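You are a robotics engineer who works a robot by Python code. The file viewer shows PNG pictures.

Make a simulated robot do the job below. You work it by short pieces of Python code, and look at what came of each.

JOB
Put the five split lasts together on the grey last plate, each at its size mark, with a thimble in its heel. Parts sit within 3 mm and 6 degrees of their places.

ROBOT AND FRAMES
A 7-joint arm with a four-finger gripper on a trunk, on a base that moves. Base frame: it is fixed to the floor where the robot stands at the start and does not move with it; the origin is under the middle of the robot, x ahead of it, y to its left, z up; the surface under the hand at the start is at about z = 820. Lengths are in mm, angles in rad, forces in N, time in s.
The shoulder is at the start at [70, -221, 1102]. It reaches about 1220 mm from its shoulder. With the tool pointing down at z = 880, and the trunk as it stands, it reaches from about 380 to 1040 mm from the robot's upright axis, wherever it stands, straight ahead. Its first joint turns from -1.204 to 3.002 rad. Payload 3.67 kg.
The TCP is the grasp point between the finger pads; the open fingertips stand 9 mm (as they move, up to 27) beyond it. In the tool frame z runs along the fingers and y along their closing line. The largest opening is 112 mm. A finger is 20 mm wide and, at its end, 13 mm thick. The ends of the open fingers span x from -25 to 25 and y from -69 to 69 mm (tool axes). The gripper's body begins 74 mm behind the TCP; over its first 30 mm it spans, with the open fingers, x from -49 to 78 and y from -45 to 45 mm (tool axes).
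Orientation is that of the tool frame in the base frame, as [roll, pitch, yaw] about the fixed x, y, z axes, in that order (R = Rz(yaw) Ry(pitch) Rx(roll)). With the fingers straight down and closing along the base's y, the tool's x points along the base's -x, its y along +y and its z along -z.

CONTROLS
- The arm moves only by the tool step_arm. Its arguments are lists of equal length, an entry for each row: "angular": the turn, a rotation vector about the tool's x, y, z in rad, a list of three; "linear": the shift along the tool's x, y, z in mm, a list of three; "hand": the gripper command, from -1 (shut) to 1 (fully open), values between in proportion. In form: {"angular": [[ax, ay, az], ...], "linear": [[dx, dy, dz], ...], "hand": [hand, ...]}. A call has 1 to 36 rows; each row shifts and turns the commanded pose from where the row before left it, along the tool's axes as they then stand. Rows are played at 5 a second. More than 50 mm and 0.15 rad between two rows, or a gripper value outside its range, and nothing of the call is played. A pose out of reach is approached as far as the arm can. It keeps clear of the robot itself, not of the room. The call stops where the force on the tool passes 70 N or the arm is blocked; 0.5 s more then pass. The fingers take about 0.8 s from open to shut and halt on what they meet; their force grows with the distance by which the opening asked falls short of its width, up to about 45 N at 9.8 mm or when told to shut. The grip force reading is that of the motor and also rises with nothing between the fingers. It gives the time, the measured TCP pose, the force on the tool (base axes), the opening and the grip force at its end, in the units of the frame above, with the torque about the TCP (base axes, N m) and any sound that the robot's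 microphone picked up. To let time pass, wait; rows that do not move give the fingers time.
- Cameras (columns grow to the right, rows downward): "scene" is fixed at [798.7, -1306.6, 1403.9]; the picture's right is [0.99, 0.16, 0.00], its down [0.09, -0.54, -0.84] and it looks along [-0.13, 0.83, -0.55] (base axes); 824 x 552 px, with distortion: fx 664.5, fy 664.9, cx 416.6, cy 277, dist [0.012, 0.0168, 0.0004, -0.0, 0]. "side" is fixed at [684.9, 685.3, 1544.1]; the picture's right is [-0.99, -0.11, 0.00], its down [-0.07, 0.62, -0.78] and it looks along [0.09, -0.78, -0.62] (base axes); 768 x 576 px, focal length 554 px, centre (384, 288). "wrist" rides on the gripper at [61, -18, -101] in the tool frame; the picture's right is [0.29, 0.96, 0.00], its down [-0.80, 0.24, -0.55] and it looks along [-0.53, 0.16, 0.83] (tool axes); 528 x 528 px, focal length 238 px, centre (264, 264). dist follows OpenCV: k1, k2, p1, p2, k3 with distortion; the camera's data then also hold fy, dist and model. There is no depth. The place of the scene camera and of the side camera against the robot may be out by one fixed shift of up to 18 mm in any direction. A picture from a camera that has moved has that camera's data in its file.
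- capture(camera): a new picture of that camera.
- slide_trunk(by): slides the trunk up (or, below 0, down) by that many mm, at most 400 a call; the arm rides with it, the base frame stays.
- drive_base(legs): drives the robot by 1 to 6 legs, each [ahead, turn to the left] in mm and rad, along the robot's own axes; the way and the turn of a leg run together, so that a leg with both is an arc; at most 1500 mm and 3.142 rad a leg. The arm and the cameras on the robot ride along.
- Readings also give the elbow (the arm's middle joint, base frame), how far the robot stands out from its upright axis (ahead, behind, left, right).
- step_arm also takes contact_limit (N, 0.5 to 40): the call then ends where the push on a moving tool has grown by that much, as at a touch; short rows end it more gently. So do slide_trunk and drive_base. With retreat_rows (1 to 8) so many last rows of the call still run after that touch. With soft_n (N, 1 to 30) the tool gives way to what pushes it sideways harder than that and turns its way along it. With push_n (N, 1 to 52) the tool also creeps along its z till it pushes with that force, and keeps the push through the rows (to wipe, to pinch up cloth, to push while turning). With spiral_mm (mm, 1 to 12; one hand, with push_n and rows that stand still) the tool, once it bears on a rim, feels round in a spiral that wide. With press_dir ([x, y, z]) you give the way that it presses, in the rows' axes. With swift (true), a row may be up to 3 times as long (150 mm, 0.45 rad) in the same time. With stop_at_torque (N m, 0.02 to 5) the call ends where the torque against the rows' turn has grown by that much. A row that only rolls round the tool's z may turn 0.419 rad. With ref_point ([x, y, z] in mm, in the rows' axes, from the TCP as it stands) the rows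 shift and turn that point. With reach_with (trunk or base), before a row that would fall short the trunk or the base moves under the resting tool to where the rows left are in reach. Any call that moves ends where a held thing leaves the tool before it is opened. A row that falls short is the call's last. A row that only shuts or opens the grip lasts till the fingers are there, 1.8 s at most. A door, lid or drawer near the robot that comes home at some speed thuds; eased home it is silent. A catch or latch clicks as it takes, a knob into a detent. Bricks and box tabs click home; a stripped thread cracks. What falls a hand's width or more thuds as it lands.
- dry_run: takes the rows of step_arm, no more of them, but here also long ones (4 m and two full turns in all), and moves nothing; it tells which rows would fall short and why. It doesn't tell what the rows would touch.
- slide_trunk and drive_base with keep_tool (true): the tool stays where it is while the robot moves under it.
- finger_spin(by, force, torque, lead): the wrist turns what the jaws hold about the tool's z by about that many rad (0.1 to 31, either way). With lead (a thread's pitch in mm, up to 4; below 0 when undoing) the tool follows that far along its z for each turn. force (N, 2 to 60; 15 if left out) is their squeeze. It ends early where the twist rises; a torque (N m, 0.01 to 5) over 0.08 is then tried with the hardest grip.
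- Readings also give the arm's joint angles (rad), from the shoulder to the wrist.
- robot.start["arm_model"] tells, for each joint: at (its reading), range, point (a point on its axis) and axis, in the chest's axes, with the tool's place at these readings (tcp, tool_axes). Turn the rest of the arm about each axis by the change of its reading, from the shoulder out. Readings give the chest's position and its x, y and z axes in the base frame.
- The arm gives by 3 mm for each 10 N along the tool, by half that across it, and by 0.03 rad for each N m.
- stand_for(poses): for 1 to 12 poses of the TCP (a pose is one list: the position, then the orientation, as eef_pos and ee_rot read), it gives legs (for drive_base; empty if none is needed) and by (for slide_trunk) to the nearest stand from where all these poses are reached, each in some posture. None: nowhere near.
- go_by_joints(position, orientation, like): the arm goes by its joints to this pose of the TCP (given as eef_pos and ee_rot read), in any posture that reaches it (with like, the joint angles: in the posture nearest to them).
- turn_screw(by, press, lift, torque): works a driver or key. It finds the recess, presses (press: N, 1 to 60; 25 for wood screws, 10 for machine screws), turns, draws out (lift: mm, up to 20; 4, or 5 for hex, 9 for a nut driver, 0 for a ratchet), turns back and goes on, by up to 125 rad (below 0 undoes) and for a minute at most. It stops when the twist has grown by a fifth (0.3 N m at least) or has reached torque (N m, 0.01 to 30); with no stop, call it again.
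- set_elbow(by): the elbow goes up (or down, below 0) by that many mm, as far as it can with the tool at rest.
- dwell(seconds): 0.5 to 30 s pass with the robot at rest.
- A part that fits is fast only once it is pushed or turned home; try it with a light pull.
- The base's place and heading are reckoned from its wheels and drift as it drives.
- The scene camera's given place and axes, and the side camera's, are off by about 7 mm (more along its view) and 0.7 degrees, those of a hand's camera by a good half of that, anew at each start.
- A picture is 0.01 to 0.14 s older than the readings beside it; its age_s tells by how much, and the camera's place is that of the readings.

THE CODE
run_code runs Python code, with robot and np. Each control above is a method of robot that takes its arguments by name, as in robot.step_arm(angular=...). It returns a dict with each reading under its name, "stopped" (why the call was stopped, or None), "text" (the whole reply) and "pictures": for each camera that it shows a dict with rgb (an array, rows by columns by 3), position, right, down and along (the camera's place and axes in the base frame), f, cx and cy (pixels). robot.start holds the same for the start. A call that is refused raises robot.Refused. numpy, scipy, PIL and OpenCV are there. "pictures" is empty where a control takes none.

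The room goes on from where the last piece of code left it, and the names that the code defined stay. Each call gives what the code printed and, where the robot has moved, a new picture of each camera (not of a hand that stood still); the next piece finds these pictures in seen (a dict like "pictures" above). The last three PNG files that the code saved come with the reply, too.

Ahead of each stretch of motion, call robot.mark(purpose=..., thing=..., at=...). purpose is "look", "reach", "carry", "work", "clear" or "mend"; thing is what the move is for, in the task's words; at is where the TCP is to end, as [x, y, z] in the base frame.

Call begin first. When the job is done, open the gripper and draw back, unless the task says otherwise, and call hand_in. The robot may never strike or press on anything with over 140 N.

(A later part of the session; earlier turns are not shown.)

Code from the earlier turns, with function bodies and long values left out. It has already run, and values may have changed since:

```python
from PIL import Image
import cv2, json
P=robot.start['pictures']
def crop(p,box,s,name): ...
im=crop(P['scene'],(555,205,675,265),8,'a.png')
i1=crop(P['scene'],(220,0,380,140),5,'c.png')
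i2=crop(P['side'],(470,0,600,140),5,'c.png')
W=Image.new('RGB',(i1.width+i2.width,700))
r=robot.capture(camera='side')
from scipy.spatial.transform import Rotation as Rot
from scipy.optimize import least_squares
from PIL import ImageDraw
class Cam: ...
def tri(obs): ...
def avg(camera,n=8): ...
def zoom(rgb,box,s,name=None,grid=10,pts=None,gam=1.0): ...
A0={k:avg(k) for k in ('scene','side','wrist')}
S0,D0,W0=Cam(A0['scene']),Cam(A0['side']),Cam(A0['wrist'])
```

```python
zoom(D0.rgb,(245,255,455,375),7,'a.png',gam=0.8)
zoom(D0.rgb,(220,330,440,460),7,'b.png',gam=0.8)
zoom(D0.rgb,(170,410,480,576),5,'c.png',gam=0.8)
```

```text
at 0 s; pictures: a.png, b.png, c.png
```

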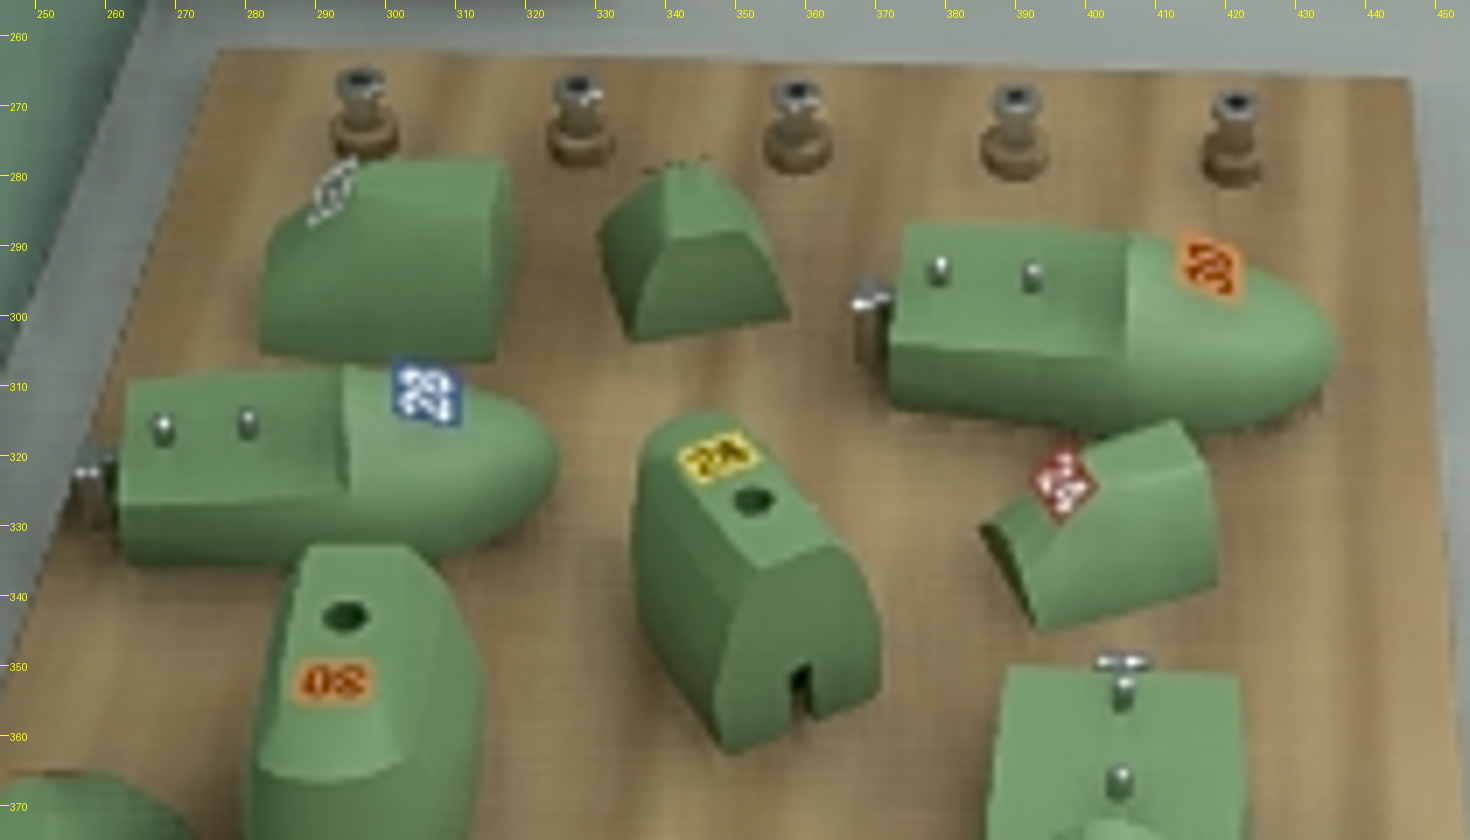

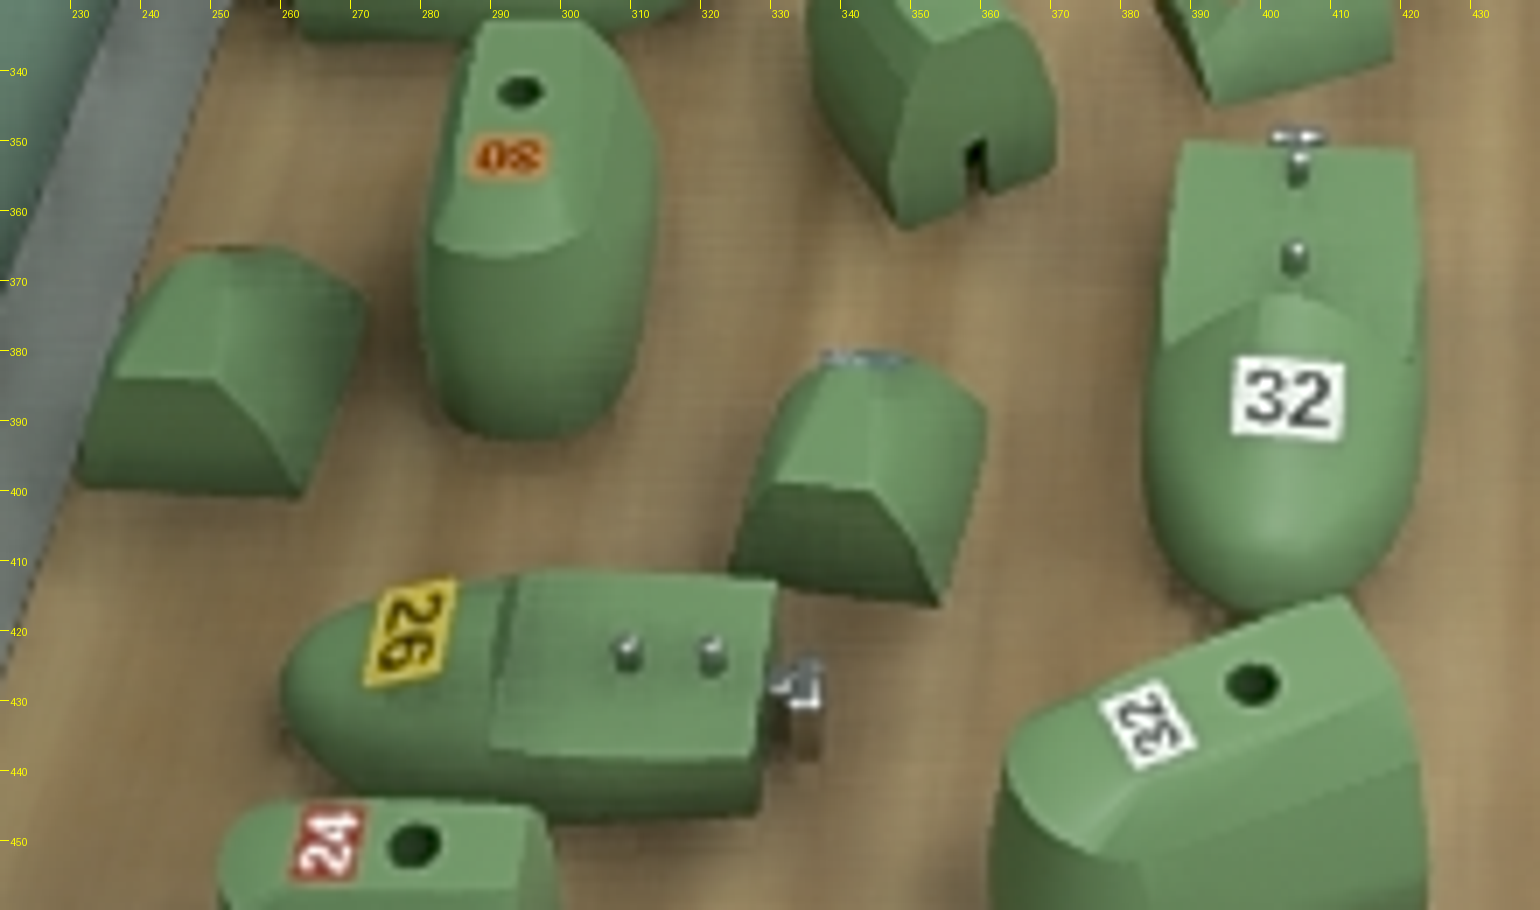

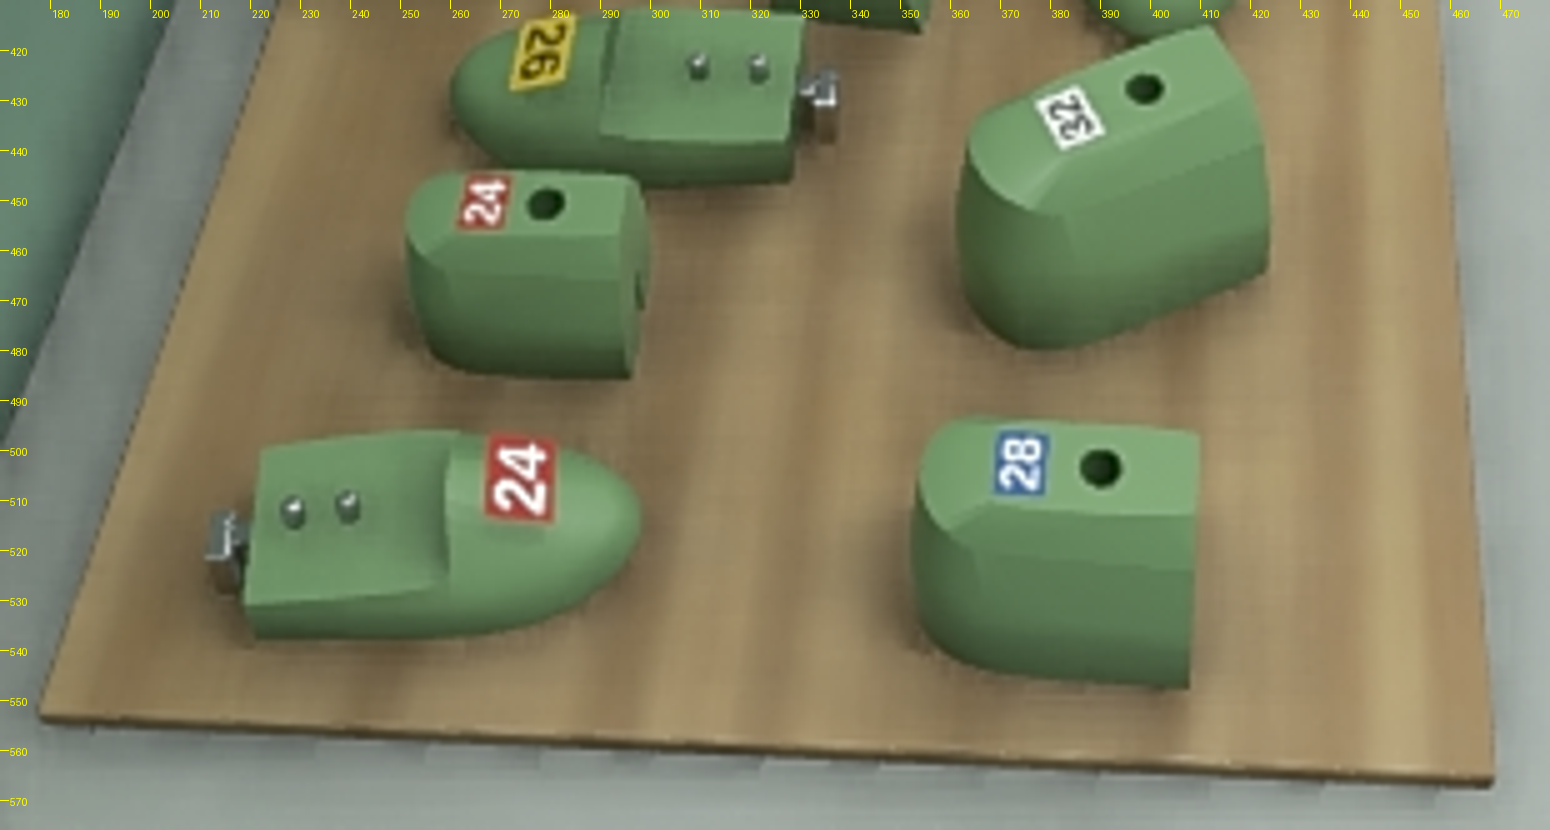

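```python
OBS={}  # name -> {camkey: uv}
def add(cam,org,s,**kw):
    for k,v in kw.items(): OBS.setdefault(k,{})[cam]=np.array(org)+np.array(v)/s
add('S',(320,245),7,c24t=(160,68),c24h=(1286,132),p24a=(697,209),p24b=(769,214),p26a=(631,460),p26b=(734,466),p28a=(553,755),p28b=(694,764),
    l26a=(62,366),l26b=(168,371),l26c=(129,488),l26d=(21,483),l24a=(152,130),l24b=(248,133),l24c=(214,235),l24d=(116,231))
add('S',(245,370),5,c32t=(34,611),c32h=(1301,722),p30a=(704,166),p30b=(834,175),p32a=(623,471),p32b=(791,485),l30a=(253,71),l30b=(345,76),l30c=(305,196),l30d=(212,190),l32a=(147,357),l32b=(246,365),l32c=(197,511),l32d=(94,502))
add('D',(375,135),10,c32h=(203,129),c32t=(1075,151),c24t=(1242,1000),c24h=(122,973),p24a=(674,870),p24b=(606,868),p26a=(680,678),p26b=(595,674),p28a=(683,504),p28b=(584,502),p30a=(688,346),p30b=(575,344),p32a=(690,203),p32b=(567,202),
    l26d=(1160,649),l26c=(1069,648),l26b=(1081,730),l26a=(1177,734),l24d=(1198,837),l24c=(1103,835),l24b=(1118,931),l24a=(1216,934),l30d=(1099,324),l30c=(1015,321),l30b=(1023,391),l30a=(1110,394),l32d=(1072,183),l32c=(989,180),l32b=(996,244),l32a=(1081,247))
add('W0',(120,140),7,c24t=(1272,253),c24h=(1002,1104),l26d=(532,87),l26a=(726,134),l26b=(712,241),l26c=(523,195),l24d=(965,198),l24a=(1143,240),l24b=(1118,341),l24c=(944,298),p26a=(573,623),p26b=(566,698),p24a=(936,714),p24b=(922,765))
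add('S',(420,140),7,t1=(276,445),t2=(534,456),t3=(791,468),t4=(1053,480),t5=(1316,491),b_a=(46,619),f30a=(503,264),f30b=(602,269),f28a=(1242,193),f28b=(1319,193),f30l=(641,253),f30r=(641,336),f28r=(1379,252),i26l=(830,504),i26r=(988,487))
add('S',(435,75),8,b_d=(100,249),b_c=(1281,284),h28=(425,97),h32=(396,185),h24=(958,219),h30=(1069,430),h26=(722,527),f32a=(358,503),f32b=(354,546),f26b=(796,385),f26a=(861,385),f24b=(1111,231))
add('D',(245,255),7,t5=(360,78),t4=(578,85),t3=(797,91),t2=(1016,96),t1=(1237,102),b_a=(1410,77),b_b=(221,49),f30a=(1033,268),f30b=(939,262),f28a=(248,415),f28b=(164,421),h26=(753,500),h30=(345,617),f30r=(906,222),f30l=(892,343),f28r=(127,381),f32a=(1120,773),f32b=(1123,685))
add('D',(220,330),7,h32=(1252,684),h24=(414,845),f26a=(627,644),f26b=(711,646))
add('D',(170,410),5,h28=(1100,468),b_c=(39,714),b_d=(1494,776),f24a=(348,498),f24b=(293,505))
CAMS={'S':S0,'D':D0,'W0':W0}
def adj(c,p):
    c=c.copy(); c.pos=c.pos+p[:3]; c.R=Rot.from_rotvec(p[3:6]).as_matrix()@c.R; return c
names=[k for k,v in OBS.items() if len(v)>1]
X0=np.array([tri([(CAMS[c],uv) for c,uv in OBS[k].items()])[0] for k in names])
def res(x):
    sh=x[:3]; cs={'S':adj(S0,x[3:9]+np.r_[sh,0,0,0]),'D':adj(D0,x[9:15]+np.r_[sh,0,0,0]),'W0':adj(W0,x[15:21])}; X=x[23:].reshape(-1,3); r=[]
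    for k,Xi in zip(names,X):
        for c,uv in OBS[k].items(): r+=list((cs[c].proj(Xi)-uv)/0.4)
        if k[0] in 'cpl': r.append((Xi[2]-x[21])/0.2)
        if k[:2]=='b_': r.append((Xi[2]-x[22])/0.2)
    r+=list(sh/10)+list(x[3:6]/5)+list(x[6:9]/0.008)+list(x[9:12]/5)+list(x[12:15]/0.008)+list(x[15:18]/2.5)+list(x[18:21]/0.005)
    res.cs=cs
    return np.array(r)
sol=least_squares(res,np.r_[np.zeros(21),835,826,X0.ravel()],loss='soft_l1'); res(sol.x); CS=res.cs
print(sol.x[:23].round(4)); PT=dict(zip(names,sol.x[23:].reshape(-1,3)))
for k in names: print(k,PT[k],[np.round(CS[c].proj(PT[k])-uv,1) for c,uv in OBS[k].items()])
```

```text
[ 11.2  -10.57 -16.09   3.46  -1.2    2.19  -0.    -0.    -0.    -1.    -0.66  -7.33  -0.    -0.    -0.    -0.47   0.46   0.54   0.    -0.    -0.   829.31
 819.48]
c24t [ 549.41 -431.41  829.24] [array([-0.1, -0.4]), array([ 0.2, -0.3]), array([-0.1,  0.2])]
c24h [ 807.67 -417.36  829.2 ] [array([-0. , -0.6]), array([ 0.2, -0.7]), array([-0.1,  0.5])]
p24a [ 681.62 -472.29  829.36] [array([0. , 0.2]), array([-0. ,  0.3]), array([ 0. , -0.1])]
p24b [ 697.57 -471.77  829.35] [array([0.1, 0.2]), array([0.1, 0.2]), array([ 0., -0.])]
p26a [ 682.7  -566.28  829.34] [array([-0. ,  0.1]), array([-0.1,  0. ]), array([ 0.1, -0. ])]
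p26b [ 703.91 -565.01  829.37] [array([0.1, 0.1]), array([-0.1,  0.2]), array([ 0.1, -0.3])]
p28a [ 683.88 -659.85  829.32] [array([0., 0.]), array([0.1, 0. ])]
p28b [ 710.22 -658.22  829.32] [array([-0.,  0.]), array([-0.,  0.])]
l26a [ 559.49 -551.98  829.3 ] [array([-0., -0.]), array([-0.1, -0.1]), array([ 0., -0.])]
l26b [ 582.09 -550.64  829.33] [array([0.1, 0.1]), array([0.3, 0.1]), array([0. , 0.1])]
l26c [ 584.36 -591.74  829.34] [array([-0. ,  0.1]), array([0.1, 0.1]), array([0. , 0.1])]
l26d [ 562.17 -592.95  829.31] [array([-0.1, -0.1]), array([-0.2,  0.3]), array([-0.1,  0. ])]
l24a [ 554.68 -459.4   829.3 ] [array([-0.1,  0.1]), array([-0.1, -0.3]), array([0.2, 0.1])]
l24b [ 576.99 -457.65  829.33] [array([0.2, 0.3]), array([ 0.1, -0.1]), array([ 0.2, -0.1])]
l24c [ 579.15 -498.64  829.34] [array([ 0.1, -0. ]), array([0.1, 0.4]), array([-0.1, -0.1])]
l24d [ 557.28 -499.98  829.32] [array([-0. , -0.2]), array([-0.3,  0.4]), array([-0.2, -0.1])]
c32t [ 574.53 -901.18  829.27] [array([-0.1, -0.1]), array([-0.3, -0.8])]
c32h [ 832.88 -887.01  829.28] [array([ 0., -0.]), array([ 0. , -0.4])]
p30a [ 685.08 -753.51  829.32] [array([-0.,  0.]), array([-0. ,  0.1])]
p30b [ 716.17 -751.57  829.32] [array([0., 0.]), array([0. , 0.1])]
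p32a [ 686.2  -846.73  829.33] [array([0., 0.]), array([0.1, 0.1])]
p32b [ 722.4  -844.7   829.31] [array([-0., -0.]), array([-0., -0.])]
l30a [ 568.95 -738.55  829.28] [array([ 0., -0.]), array([ 0.1, -0.3])]
l30b [ 591.97 -736.84  829.31] [array([0.1, 0. ]), array([ 0.3, -0.1])]
l30c [ 594.31 -778.14  829.33] [array([-0.,  0.]), array([-0. ,  0.2])]
l30d [ 571.9  -779.55  829.31] [array([-0.1, -0. ]), array([-0.4,  0. ])]
l32a [ 574.35 -831.7   829.28] [array([-0. , -0.1]), array([-0.1, -0.3])]
l32b [ 597.05 -830.61  829.3 ] [array([0.1, 0. ]), array([ 0.5, -0.2])]
l32c [ 599.41 -871.46  829.33] [array([0., 0.]), array([0.1, 0.2])]
l32d [ 576.84 -872.47  829.31] [array([-0.1, -0. ]), array([-0.5,  0.1])]
t1 [ 719.43 -254.14  845.08] [array([-0., -0.]), array([-0.,  0.])]
t2 [ 784.78 -250.07  845.19] [array([-0.1, -0. ]), array([-0.1, -0. ])]
t3 [ 849.51 -245.99  844.97] [array([-0.,  0.]), array([-0., -0.])]
t4 [ 914.72 -242.17  844.94] [array([-0.1,  0. ]), array([-0.1, -0. ])]
t5 [ 979.63 -238.33  845.23] [array([ 0., -0.]), array([0., 0.])]
b_a [ 668.08 -308.03  819.48] [array([-0.1, -0. ]), array([-0.1,  0. ])]
f30a [ 770.48 -157.31  854.87] [array([0.1, 0. ]), array([0.1, 0. ])]
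f30b [ 796.77 -156.88  855.13] [array([-0.1,  0. ]), array([-0.1, -0. ])]
f28a [970.46 -75.38 853.44] [array([-0.1,  0. ]), array([-0.1, -0. ])]
f28b [991.86 -71.05 853.05] [array([-0.,  0.]), array([-0., -0.])]
f30l [ 806.54 -129.35  847.99] [array([-0.1,  0. ]), array([-0.1, -0. ])]
f30r [ 808.96 -182.36  848.35] [array([ 0., -0.]), array([0., 0.])]
f28r [1008.17  -93.07  846.53] [array([ 0.5, -0.1]), array([0.5, 0.1])]
b_d [627.07 331.88 819.48] [array([-0.1, -0. ]), array([-0.,  0.])]
b_c [996.05 356.03 819.48] [array([-0.4,  0.1]), array([-0.2, -0.1])]
h28 [729.87 297.44 884.  ] [array([0.1, 0. ]), array([0.1, 0. ])]
h32 [728.63 187.45 892.73] [array([0.1, 0. ]), array([0., 0.])]
h24 [889.46 231.17 876.63] [array([-0.,  0.]), array([-0., -0.])]
h30 [914.43  32.81 888.63] [array([ 0.2, -0. ]), array([0.1, 0. ])]
h26 [827.43 -27.01 880.37] [array([-0.,  0.]), array([-0., -0.])]
f32a [731.69  33.33 857.26] [array([-0.1, -0. ]), array([-0.1, -0. ])]
f32b [733.2    3.82 857.02] [array([-0., -0.]), array([-0., -0.])]
f26b [846.71 157.63 851.04] [array([ 0.2, -0. ]), array([0.1, 0. ])]
f26a [864.67 159.33 851.44] [array([ 0.1, -0. ]), array([0.1, 0. ])]
f24b [939.32 309.78 849.23] [array([-0.,  0.]), array([-0., -0.])]
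at 0 s; pictures: none, as the robot has not moved
```

```python
def ortho(c,z,x0,x1,y0,y1,s,name=None,rgb=None,gam=0.8,grid=20,pts=None):
    # image: right = -y , up = +x
    ys=y1-(np.arange(int((y1-y0)*s))+.5)/s; xs=x1-(np.arange(int((x1-x0)*s))+.5)/s
    Y,X=np.meshgrid(ys,xs); uv=c.proj(np.stack([X,Y,np.full_like(X,z)],-1))-0.5
    im=cv2.remap(c.rgb if rgb is None else rgb,uv[...,0].astype(np.float32),uv[...,1].astype(np.float32),cv2.INTER_CUBIC)
    im=Image.fromarray((255*(im/255.)**gam).astype(np.uint8)); d=ImageDraw.Draw(im)
    if grid:
        for x in range(int(x0//grid+1)*grid,int(x1),grid): d.line([0,(x1-x)*s,8,(x1-x)*s],fill='yellow'); d.text((10,(x1-x)*s-5),str(x),fill='yellow')
        for y in range(int(y0//grid+1)*grid,int(y1),grid): d.line([(y1-y)*s,0,(y1-y)*s,8],fill='yellow'); d.text(((y1-y)*s-8,10),str(y),fill='yellow')
    if pts is not None:
        for p in pts:
            a,b=(y1-p[1])*s,(x1-p[0])*s; d.ellipse([a-1.5,b-1.5,a+1.5,b+1.5],fill=(255,0,255))
    if name: im.save(name)
    return im
ortho(CS['D'],845,600,1100,-330,380,2.2,'a.png')
ortho(CS['S'],829.3,530,850,-920,-400,3,'b.png')
print('wall',CS['D'].onz([[318,128],[143,576]],815),CS['S'].onz([[607,106],[783,552]],815))
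print('edge',CS['D'].onz([[493,131],[604,576]],815))
for p in [(925,310,845),(889,231,870),(729,297,870),(990,60,840),(980,-75,840),(980,-238,845),(925,310,930)]:
    print(p,robot.stand_for(poses=[list(p)+[np.pi,0,np.pi]])['text'])
```

```text
wall [[ 1102.01 -1045.88   815.  ]
 [ 1029.14   386.67   815.  ]] [[1030.7   409.2   815.  ]
 [1098.21 -874.53  815.  ]]
edge [[  533.17 -1080.21   815.  ]
 [  459.98   324.97   815.  ]]
(925, 310, 845) legs: [[0.0, 0.785], [212.1, 0.0], [0.0, -0.785]]
by: 0.0
(889, 231, 870) legs: [[0.0, 0.464], [167.7, 0.0], [0.0, -0.464]]
by: 0.0
(729, 297, 870) legs: [[0.0, -1.571], [-75.0, 0.0], [0.0, 1.571]]
by: 0.0
(990, 60, 840) legs: [[0.0, 0.464], [167.7, 0.0], [0.0, -0.464]]
by: 0.0
(980, -75, 840) legs: [[150.0, 0.0]]
by: 0.0
(980, -238, 845) legs: [[150.0, 0.0]]
by: 0.0
(925, 310, 930) legs: [[0.0, 0.785], [212.1, 0.0], [0.0, -0.785]]
by: 0.0
at 0 s; pictures: scene, wrist, side, a.png, b.png
```

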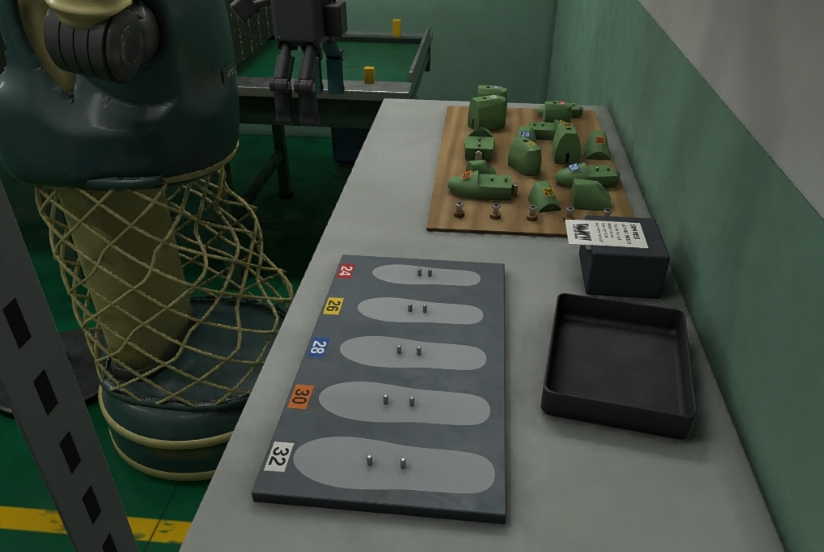

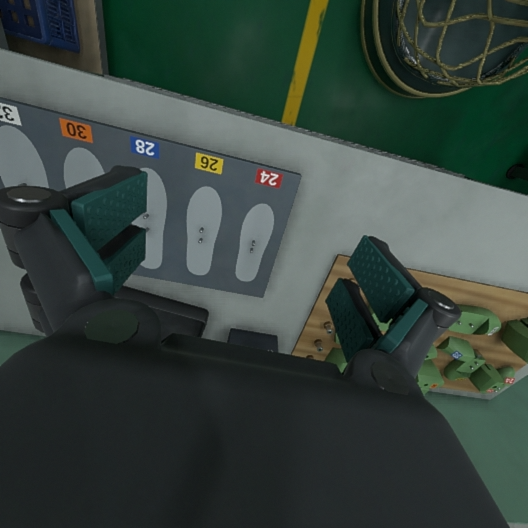

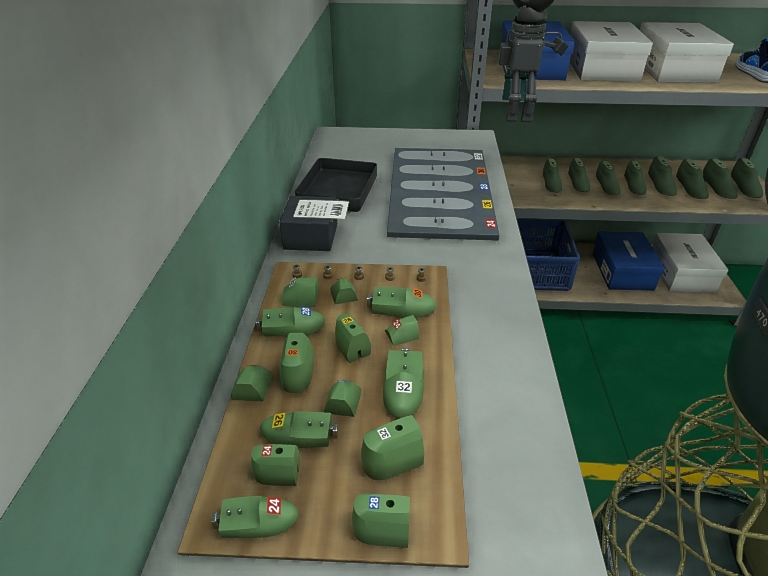

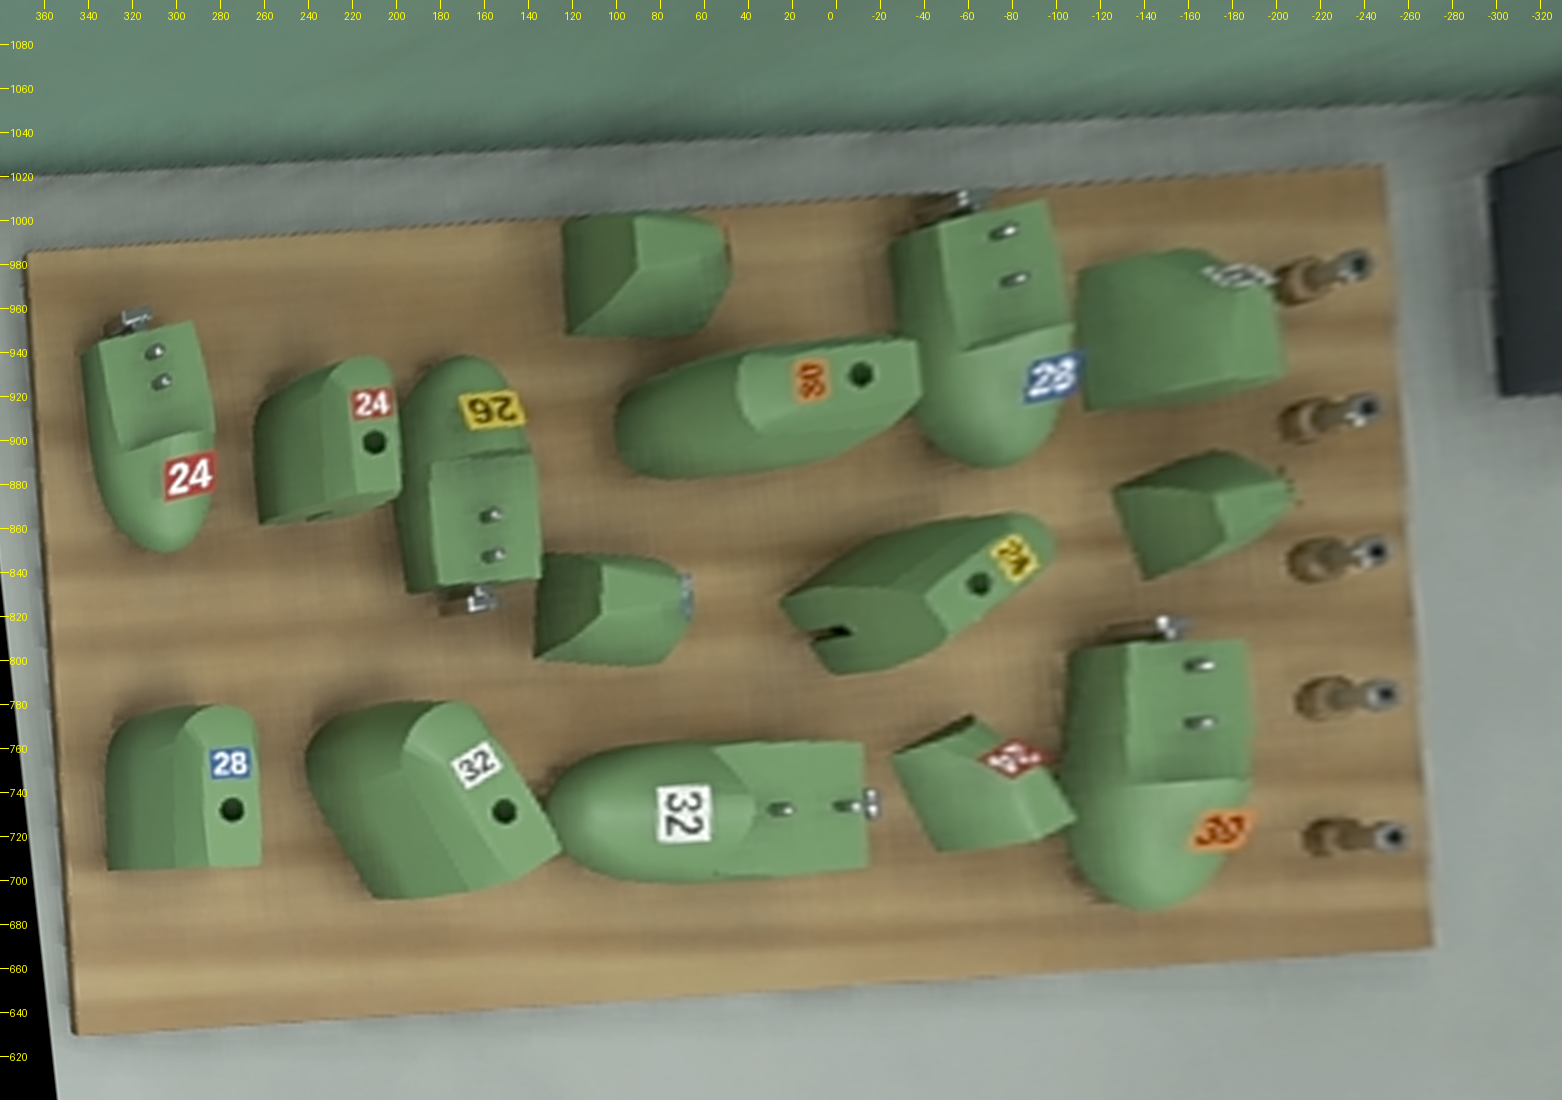

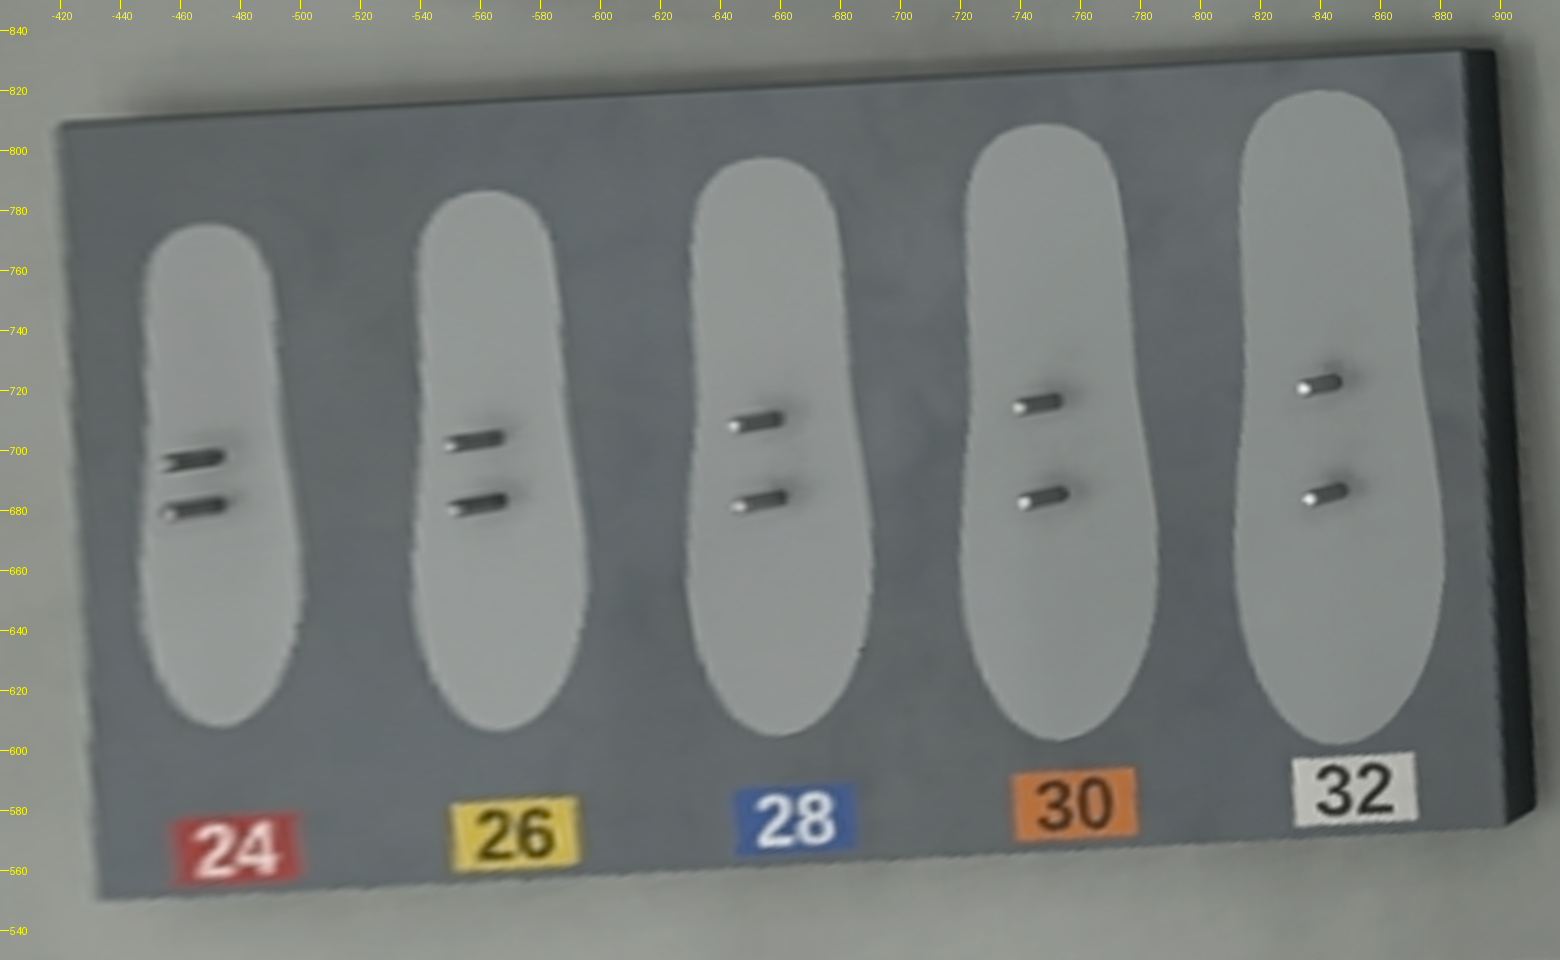

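```python
for z in (150,250,350): print(z,CS['W0'].onz([[410,96],[430,98],[380,75]],z))
print(tri([(CS['S'],(292,300)),(CS['W0'],(420,84))]))
def Rof(r): return Rot.from_euler('xyz',r['ee_rot']).as_matrix()
def Rdown(psi):  # fingers down, tool x at heading psi
    c,s=np.cos(psi),np.sin(psi); return np.array([[c,s,0],[s,-c,0],[0,0,-1.]])
def hand_of(w): return float(np.clip(w/56-1,-1,1))
ST={'r':robot.start,'hand':1.0}
LOG=[]; VIEWS=[]
def keep(r,tag=None):
    ST['r']=r; LOG.append(r); return r
def pose(): r=ST['r']; return np.array(r['eef_pos'],float),Rof(r)
def rows_from(p0,R0,ps,Rs):
    ang=[];lin=[];p,R=p0,R0
    for q,Q in zip(ps,Rs):
        lin.append((R.T@(q-p)).tolist()); ang.append(Rot.from_matrix(R.T@Q).as_rotvec().tolist()); p,R=q,Q
    return ang,lin
def short(r):
    R=Rof(r); print('t',r['t'],'pos',r['eef_pos'],'psi %.2f'%np.degrees(np.arctan2(R[1,0],R[0,0])),'z',(R[:,2]*1000).round(0)[:2],'F',r['wrist_force'],'M',r['moment'],'w',r['grip_width'],'gf',r['gripper_force'],'stop',r['stopped'])
    extra=[l for l in r['text'].split('\n') if l.split(':')[0] not in ('t','eef_pos','ee_rot','wrist_force','moment','grip_width','gripper_force','elbow','trunk travel left (down, up)','robot x, y, heading','stands out','chest position','chest axes')]
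    print('   ',' | '.join(extra))
for p in [(980,-238,845),(925,310,845),(729,297,870)]:
    p0,R0=pose(); a,l=rows_from(p0,R0,[np.array(p,float)],[Rdown(np.pi)])
    print(robot.dry_run(angular=a,linear=l,hand=[1])['text'])
```

```text
150 [[ 298.06   -8.36  150.  ]
 [ 282.18   65.72  150.  ]
 [ 276.44 -146.4   150.  ]]
250 [[ 315.07  -56.08  250.  ]
 [ 300.69   11.02  250.  ]
 [ 295.49 -181.12  250.  ]]
350 [[ 332.09 -103.8   350.  ]
 [ 319.2   -43.68  350.  ]
 [ 314.54 -215.83  350.  ]]
(array([ 345.76, -184.94,  542.15]), [array([-3.2,  0.4]), array([-0.9,  3.8])])
every row is in reach
would fall short: row 1 (row 1: joint 2 at its end (1 is at the shoulder); short by 9.0 mm and 0.0 rad; no clear posture reaches the last pose from here; it does with the base 100.0 mm ahead and 0.0 to the left; it does with the tool turned by [0.367, -0.367, 0.0] rad about the base axes; with reach_with the robot looks for a place from which the rows are in reach)
every row is in reach
at 0 s; pictures: scene, wrist, side
```

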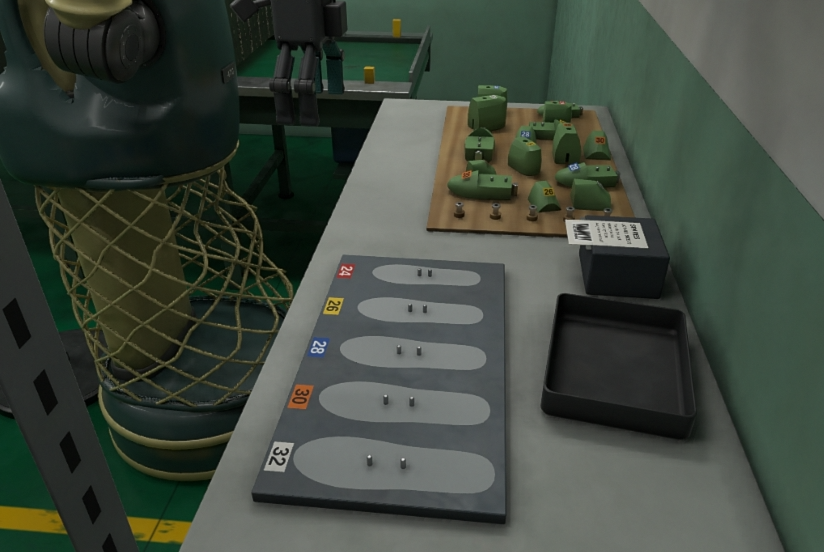

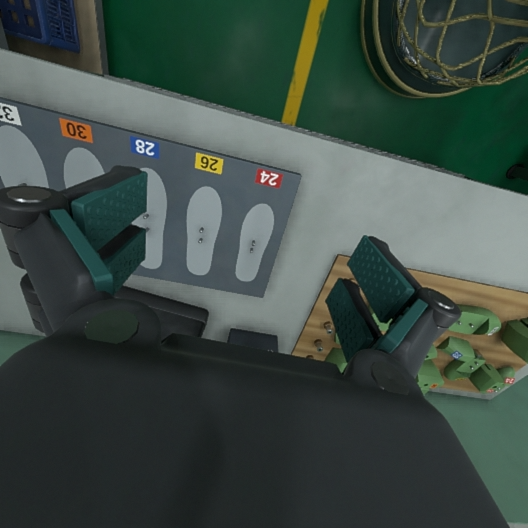

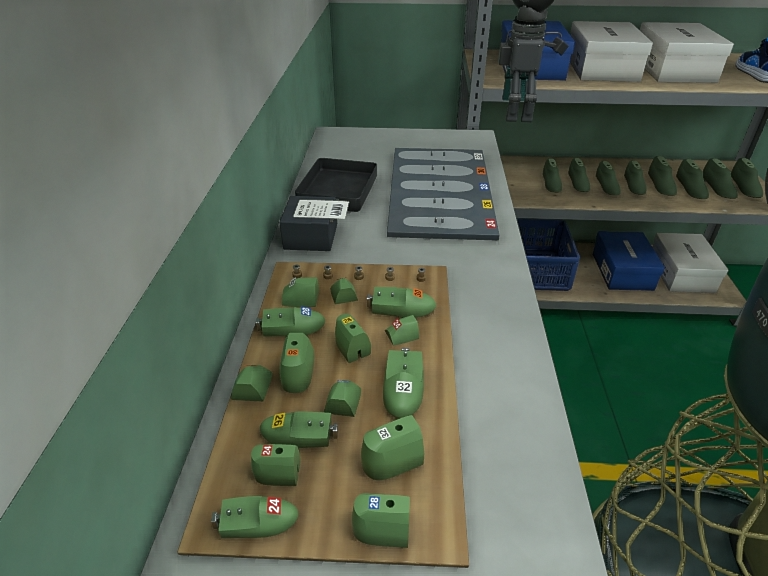

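```python
AM=robot.start['arm_model']; q0=np.array(AM['at']); QR=np.array(AM['range']); JP=np.array(AM['point']); JA=np.array(AM['axis']); JA/=np.linalg.norm(JA,axis=1,keepdims=True)
def fk(q):
    R=np.eye(3); t=np.zeros(3); pts=[]
    for i in range(7):
        pts.append(R@JP[i]+t)
        Ri=Rot.from_rotvec(JA[i]*(q[i]-q0[i])).as_matrix(); ti=JP[i]-Ri@JP[i]; t=R@ti+t; R=R@Ri
    return R@np.array(AM['tcp'])+t, R@np.array(AM['tool_axes']).T, np.array(pts)
def best_margin(p,R,base,h):
    Rb=Rot.from_euler('z',h).as_matrix(); pl=Rb.T@(np.array(p)-np.array([base[0],base[1],1101])); Rl=Rb.T@R
    def f(q):
        a,B,_=fk(q); m=np.minimum(q-QR[:,0],QR[:,1]-q)
        return np.r_[(a-pl),300*Rot.from_matrix(B.T@Rl).as_rotvec(),np.maximum(0.45-m,0)*3,0.02*(q-q0)]
    s=least_squares(f,np.clip(np.array([2.0,0.1,-0.3,1.2,0,-1.3,0]),QR[:,0]+.01,QR[:,1]-.01),bounds=(QR[:,0],QR[:,1]))
    return np.linalg.norm(f(s.x)[:6]).round(1),s.x.round(2),fk(s.x)[2][3].round(0)
for base,h in [((140,0),0),((128.6,16.2),0.25),((120,24),0.4)]:
    print(base,h)
    for p in [(925,310,850),(729,297,870),(985,100,850),(790,-840,890),(660,-472,870),(660,-472,980),(720,-254,860)]:
        print('  ',p,best_margin(p,Rdown(np.pi),base,h))
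```

```text
(140, 0) 0
   (925, 310, 850) (np.float64(0.0), array([ 1.53, -0.11,  1.57,  1.1 , -1.61, -1.55,  1.21]), array([ 582., -126.,  -20.]))
   (729, 297, 870) (np.float64(0.0), array([ 1.57, -0.  ,  1.56,  1.65, -1.58, -1.56,  1.65]), array([ 590., -184.,   -3.]))
   (985, 100, 850) (np.float64(0.0), array([ 1.98,  0.05,  0.81,  1.3 , -0.89, -1.06,  0.9 ]), array([ 557., -220.,  186.]))
   (790, -840, 890) (np.float64(0.0), array([ 2.4 ,  0.67, -0.51,  1.27, -0.09, -0.92, -0.76]), array([ 360., -559.,  272.]))
   (660, -472, 870) (np.float64(0.0), array([ 2.53,  0.04, -0.57,  2.21,  0.68, -0.47, -1.12]), array([ 395., -263.,  406.]))
   (660, -472, 980) (np.float64(0.0), array([ 2.68, -0.07, -0.65,  2.19,  0.54, -0.69, -1.01]), array([ 329., -205.,  452.]))
   (720, -254, 860) (np.float64(0.0), array([ 2.57,  0.05, -0.05,  2.22, -0.04, -0.35, -0.03]), array([ 380., -246.,  418.]))
(128.6, 16.2) 0.25
   (925, 310, 850) (np.float64(0.0), array([ 2.01,  0.05,  0.77,  1.32, -0.85, -1.03,  1.13]), array([ 552., -221.,  197.]))
   (729, 297, 870) (np.float64(0.0), array([ 2.22,  0.05,  0.8 ,  1.81, -0.92, -0.84,  1.49]), array([ 501., -220.,  293.]))
   (985, 100, 850) (np.float64(0.0), array([ 2.22,  0.05,  0.24,  1.49, -0.31, -0.78,  0.58]), array([ 504., -238.,  288.]))
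   (790, -840, 890) (np.float64(0.0), array([ 2.52,  0.79, -0.94,  1.26,  0.16, -0.93, -0.98]), array([ 289., -611.,  268.]))
   (660, -472, 870) (np.float64(0.0), array([ 2.52,  0.19, -0.91,  2.24,  0.84, -0.51, -1.39]), array([ 384., -347.,  397.]))
   (660, -472, 980) (np.float64(0.0), array([ 2.55, -0.01, -1.07,  2.22,  0.77, -0.78, -1.34]), array([ 375., -247.,  422.]))
   (720, -254, 860) (np.float64(0.0), array([ 2.56,  0.03, -0.45,  2.3 ,  0.65, -0.37, -0.76]), array([ 381., -250.,  418.]))
(120, 24) 0.4
   (925, 310, 850) (np.float64(0.0), array([ 2.17,  0.05,  0.41,  1.43, -0.49, -0.84,  0.94]), array([ 519., -232.,  265.]))
   (729, 297, 870) (np.float64(0.0), array([ 2.37,  0.05,  0.53,  1.9 , -0.67, -0.67,  1.33]), array([ 457., -227.,  350.]))
   (985, 100, 850) (np.float64(0.0), array([ 2.28,  0.05, -0.04,  1.57, -0.01, -0.71,  0.34]), array([ 487., -247.,  312.]))
   (790, -840, 890) (np.float64(0.0), array([ 2.52,  0.86, -1.22,  1.22,  0.41, -0.99, -1.16]), array([ 263., -638.,  247.]))
   (660, -472, 870) (np.float64(0.0), array([ 2.52,  0.29, -1.11,  2.24,  0.92, -0.55, -1.52]), array([ 369., -402.,  387.]))
   (660, -472, 980) (np.float64(0.0), array([ 2.52,  0.1 , -1.27,  2.21,  0.82, -0.82, -1.45]), array([ 379., -307.,  411.]))
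   (720, -254, 860) (np.float64(0.0), array([ 2.52,  0.05, -0.69,  2.33,  0.92, -0.44, -1.08]), array([ 395., -268.,  405.]))
at 0 s; pictures: none, as the robot has not moved
```

```python
def view(tag,n=4):
    r=ST['r']; p=avg('wrist',n); c=Cam(p); c.tp,c.tR=pose(); c.tag=tag; c.w=r['grip_width']; V[tag]=c; return c
V={}
W0.tp,W0.tR=pose(); W0.tag='W0'; V['W0']=W0
robot.mark(purpose='reach',thing='forepart of last 24',at=[771,-299,1110])
r=keep(robot.drive_base(legs=[[110,0.3]])); print(r['text'])
c=view('W1'); zoom(c.rgb,(0,60,528,420),3,'a.png',grid=20)
```

```text
t: 1.9
eef_pos: [775.6, -298.7, 1111.3]
ee_rot: [3.141, 0.001, -2.839]
wrist_force: [0.3, 0.5, 0.1]
moment: [0.0, -0.02, -0.03]
grip_width: 111.8
gripper_force: 0.1
joint angles: [2.96, 0.113, -0.515, 2.028, -0.01, -0.899, -0.52]
elbow: [388.3, -208.2, 1605.7]
trunk travel left (down, up): [-550.0, 290.0]
robot x, y, heading: [111.3, 15.4, 0.304]
stands out: [608.0, 280.0, 300.0, 576.0]
chest position: [112.9, 16.0, 1101.4]
chest axes: [[0.9547, 0.2977, 0.0002], [-0.2977, 0.9547, 0.0005], [0.0, -0.0005, 1.0]]
at 2 s; pictures: scene, wrist, side, a.png
```

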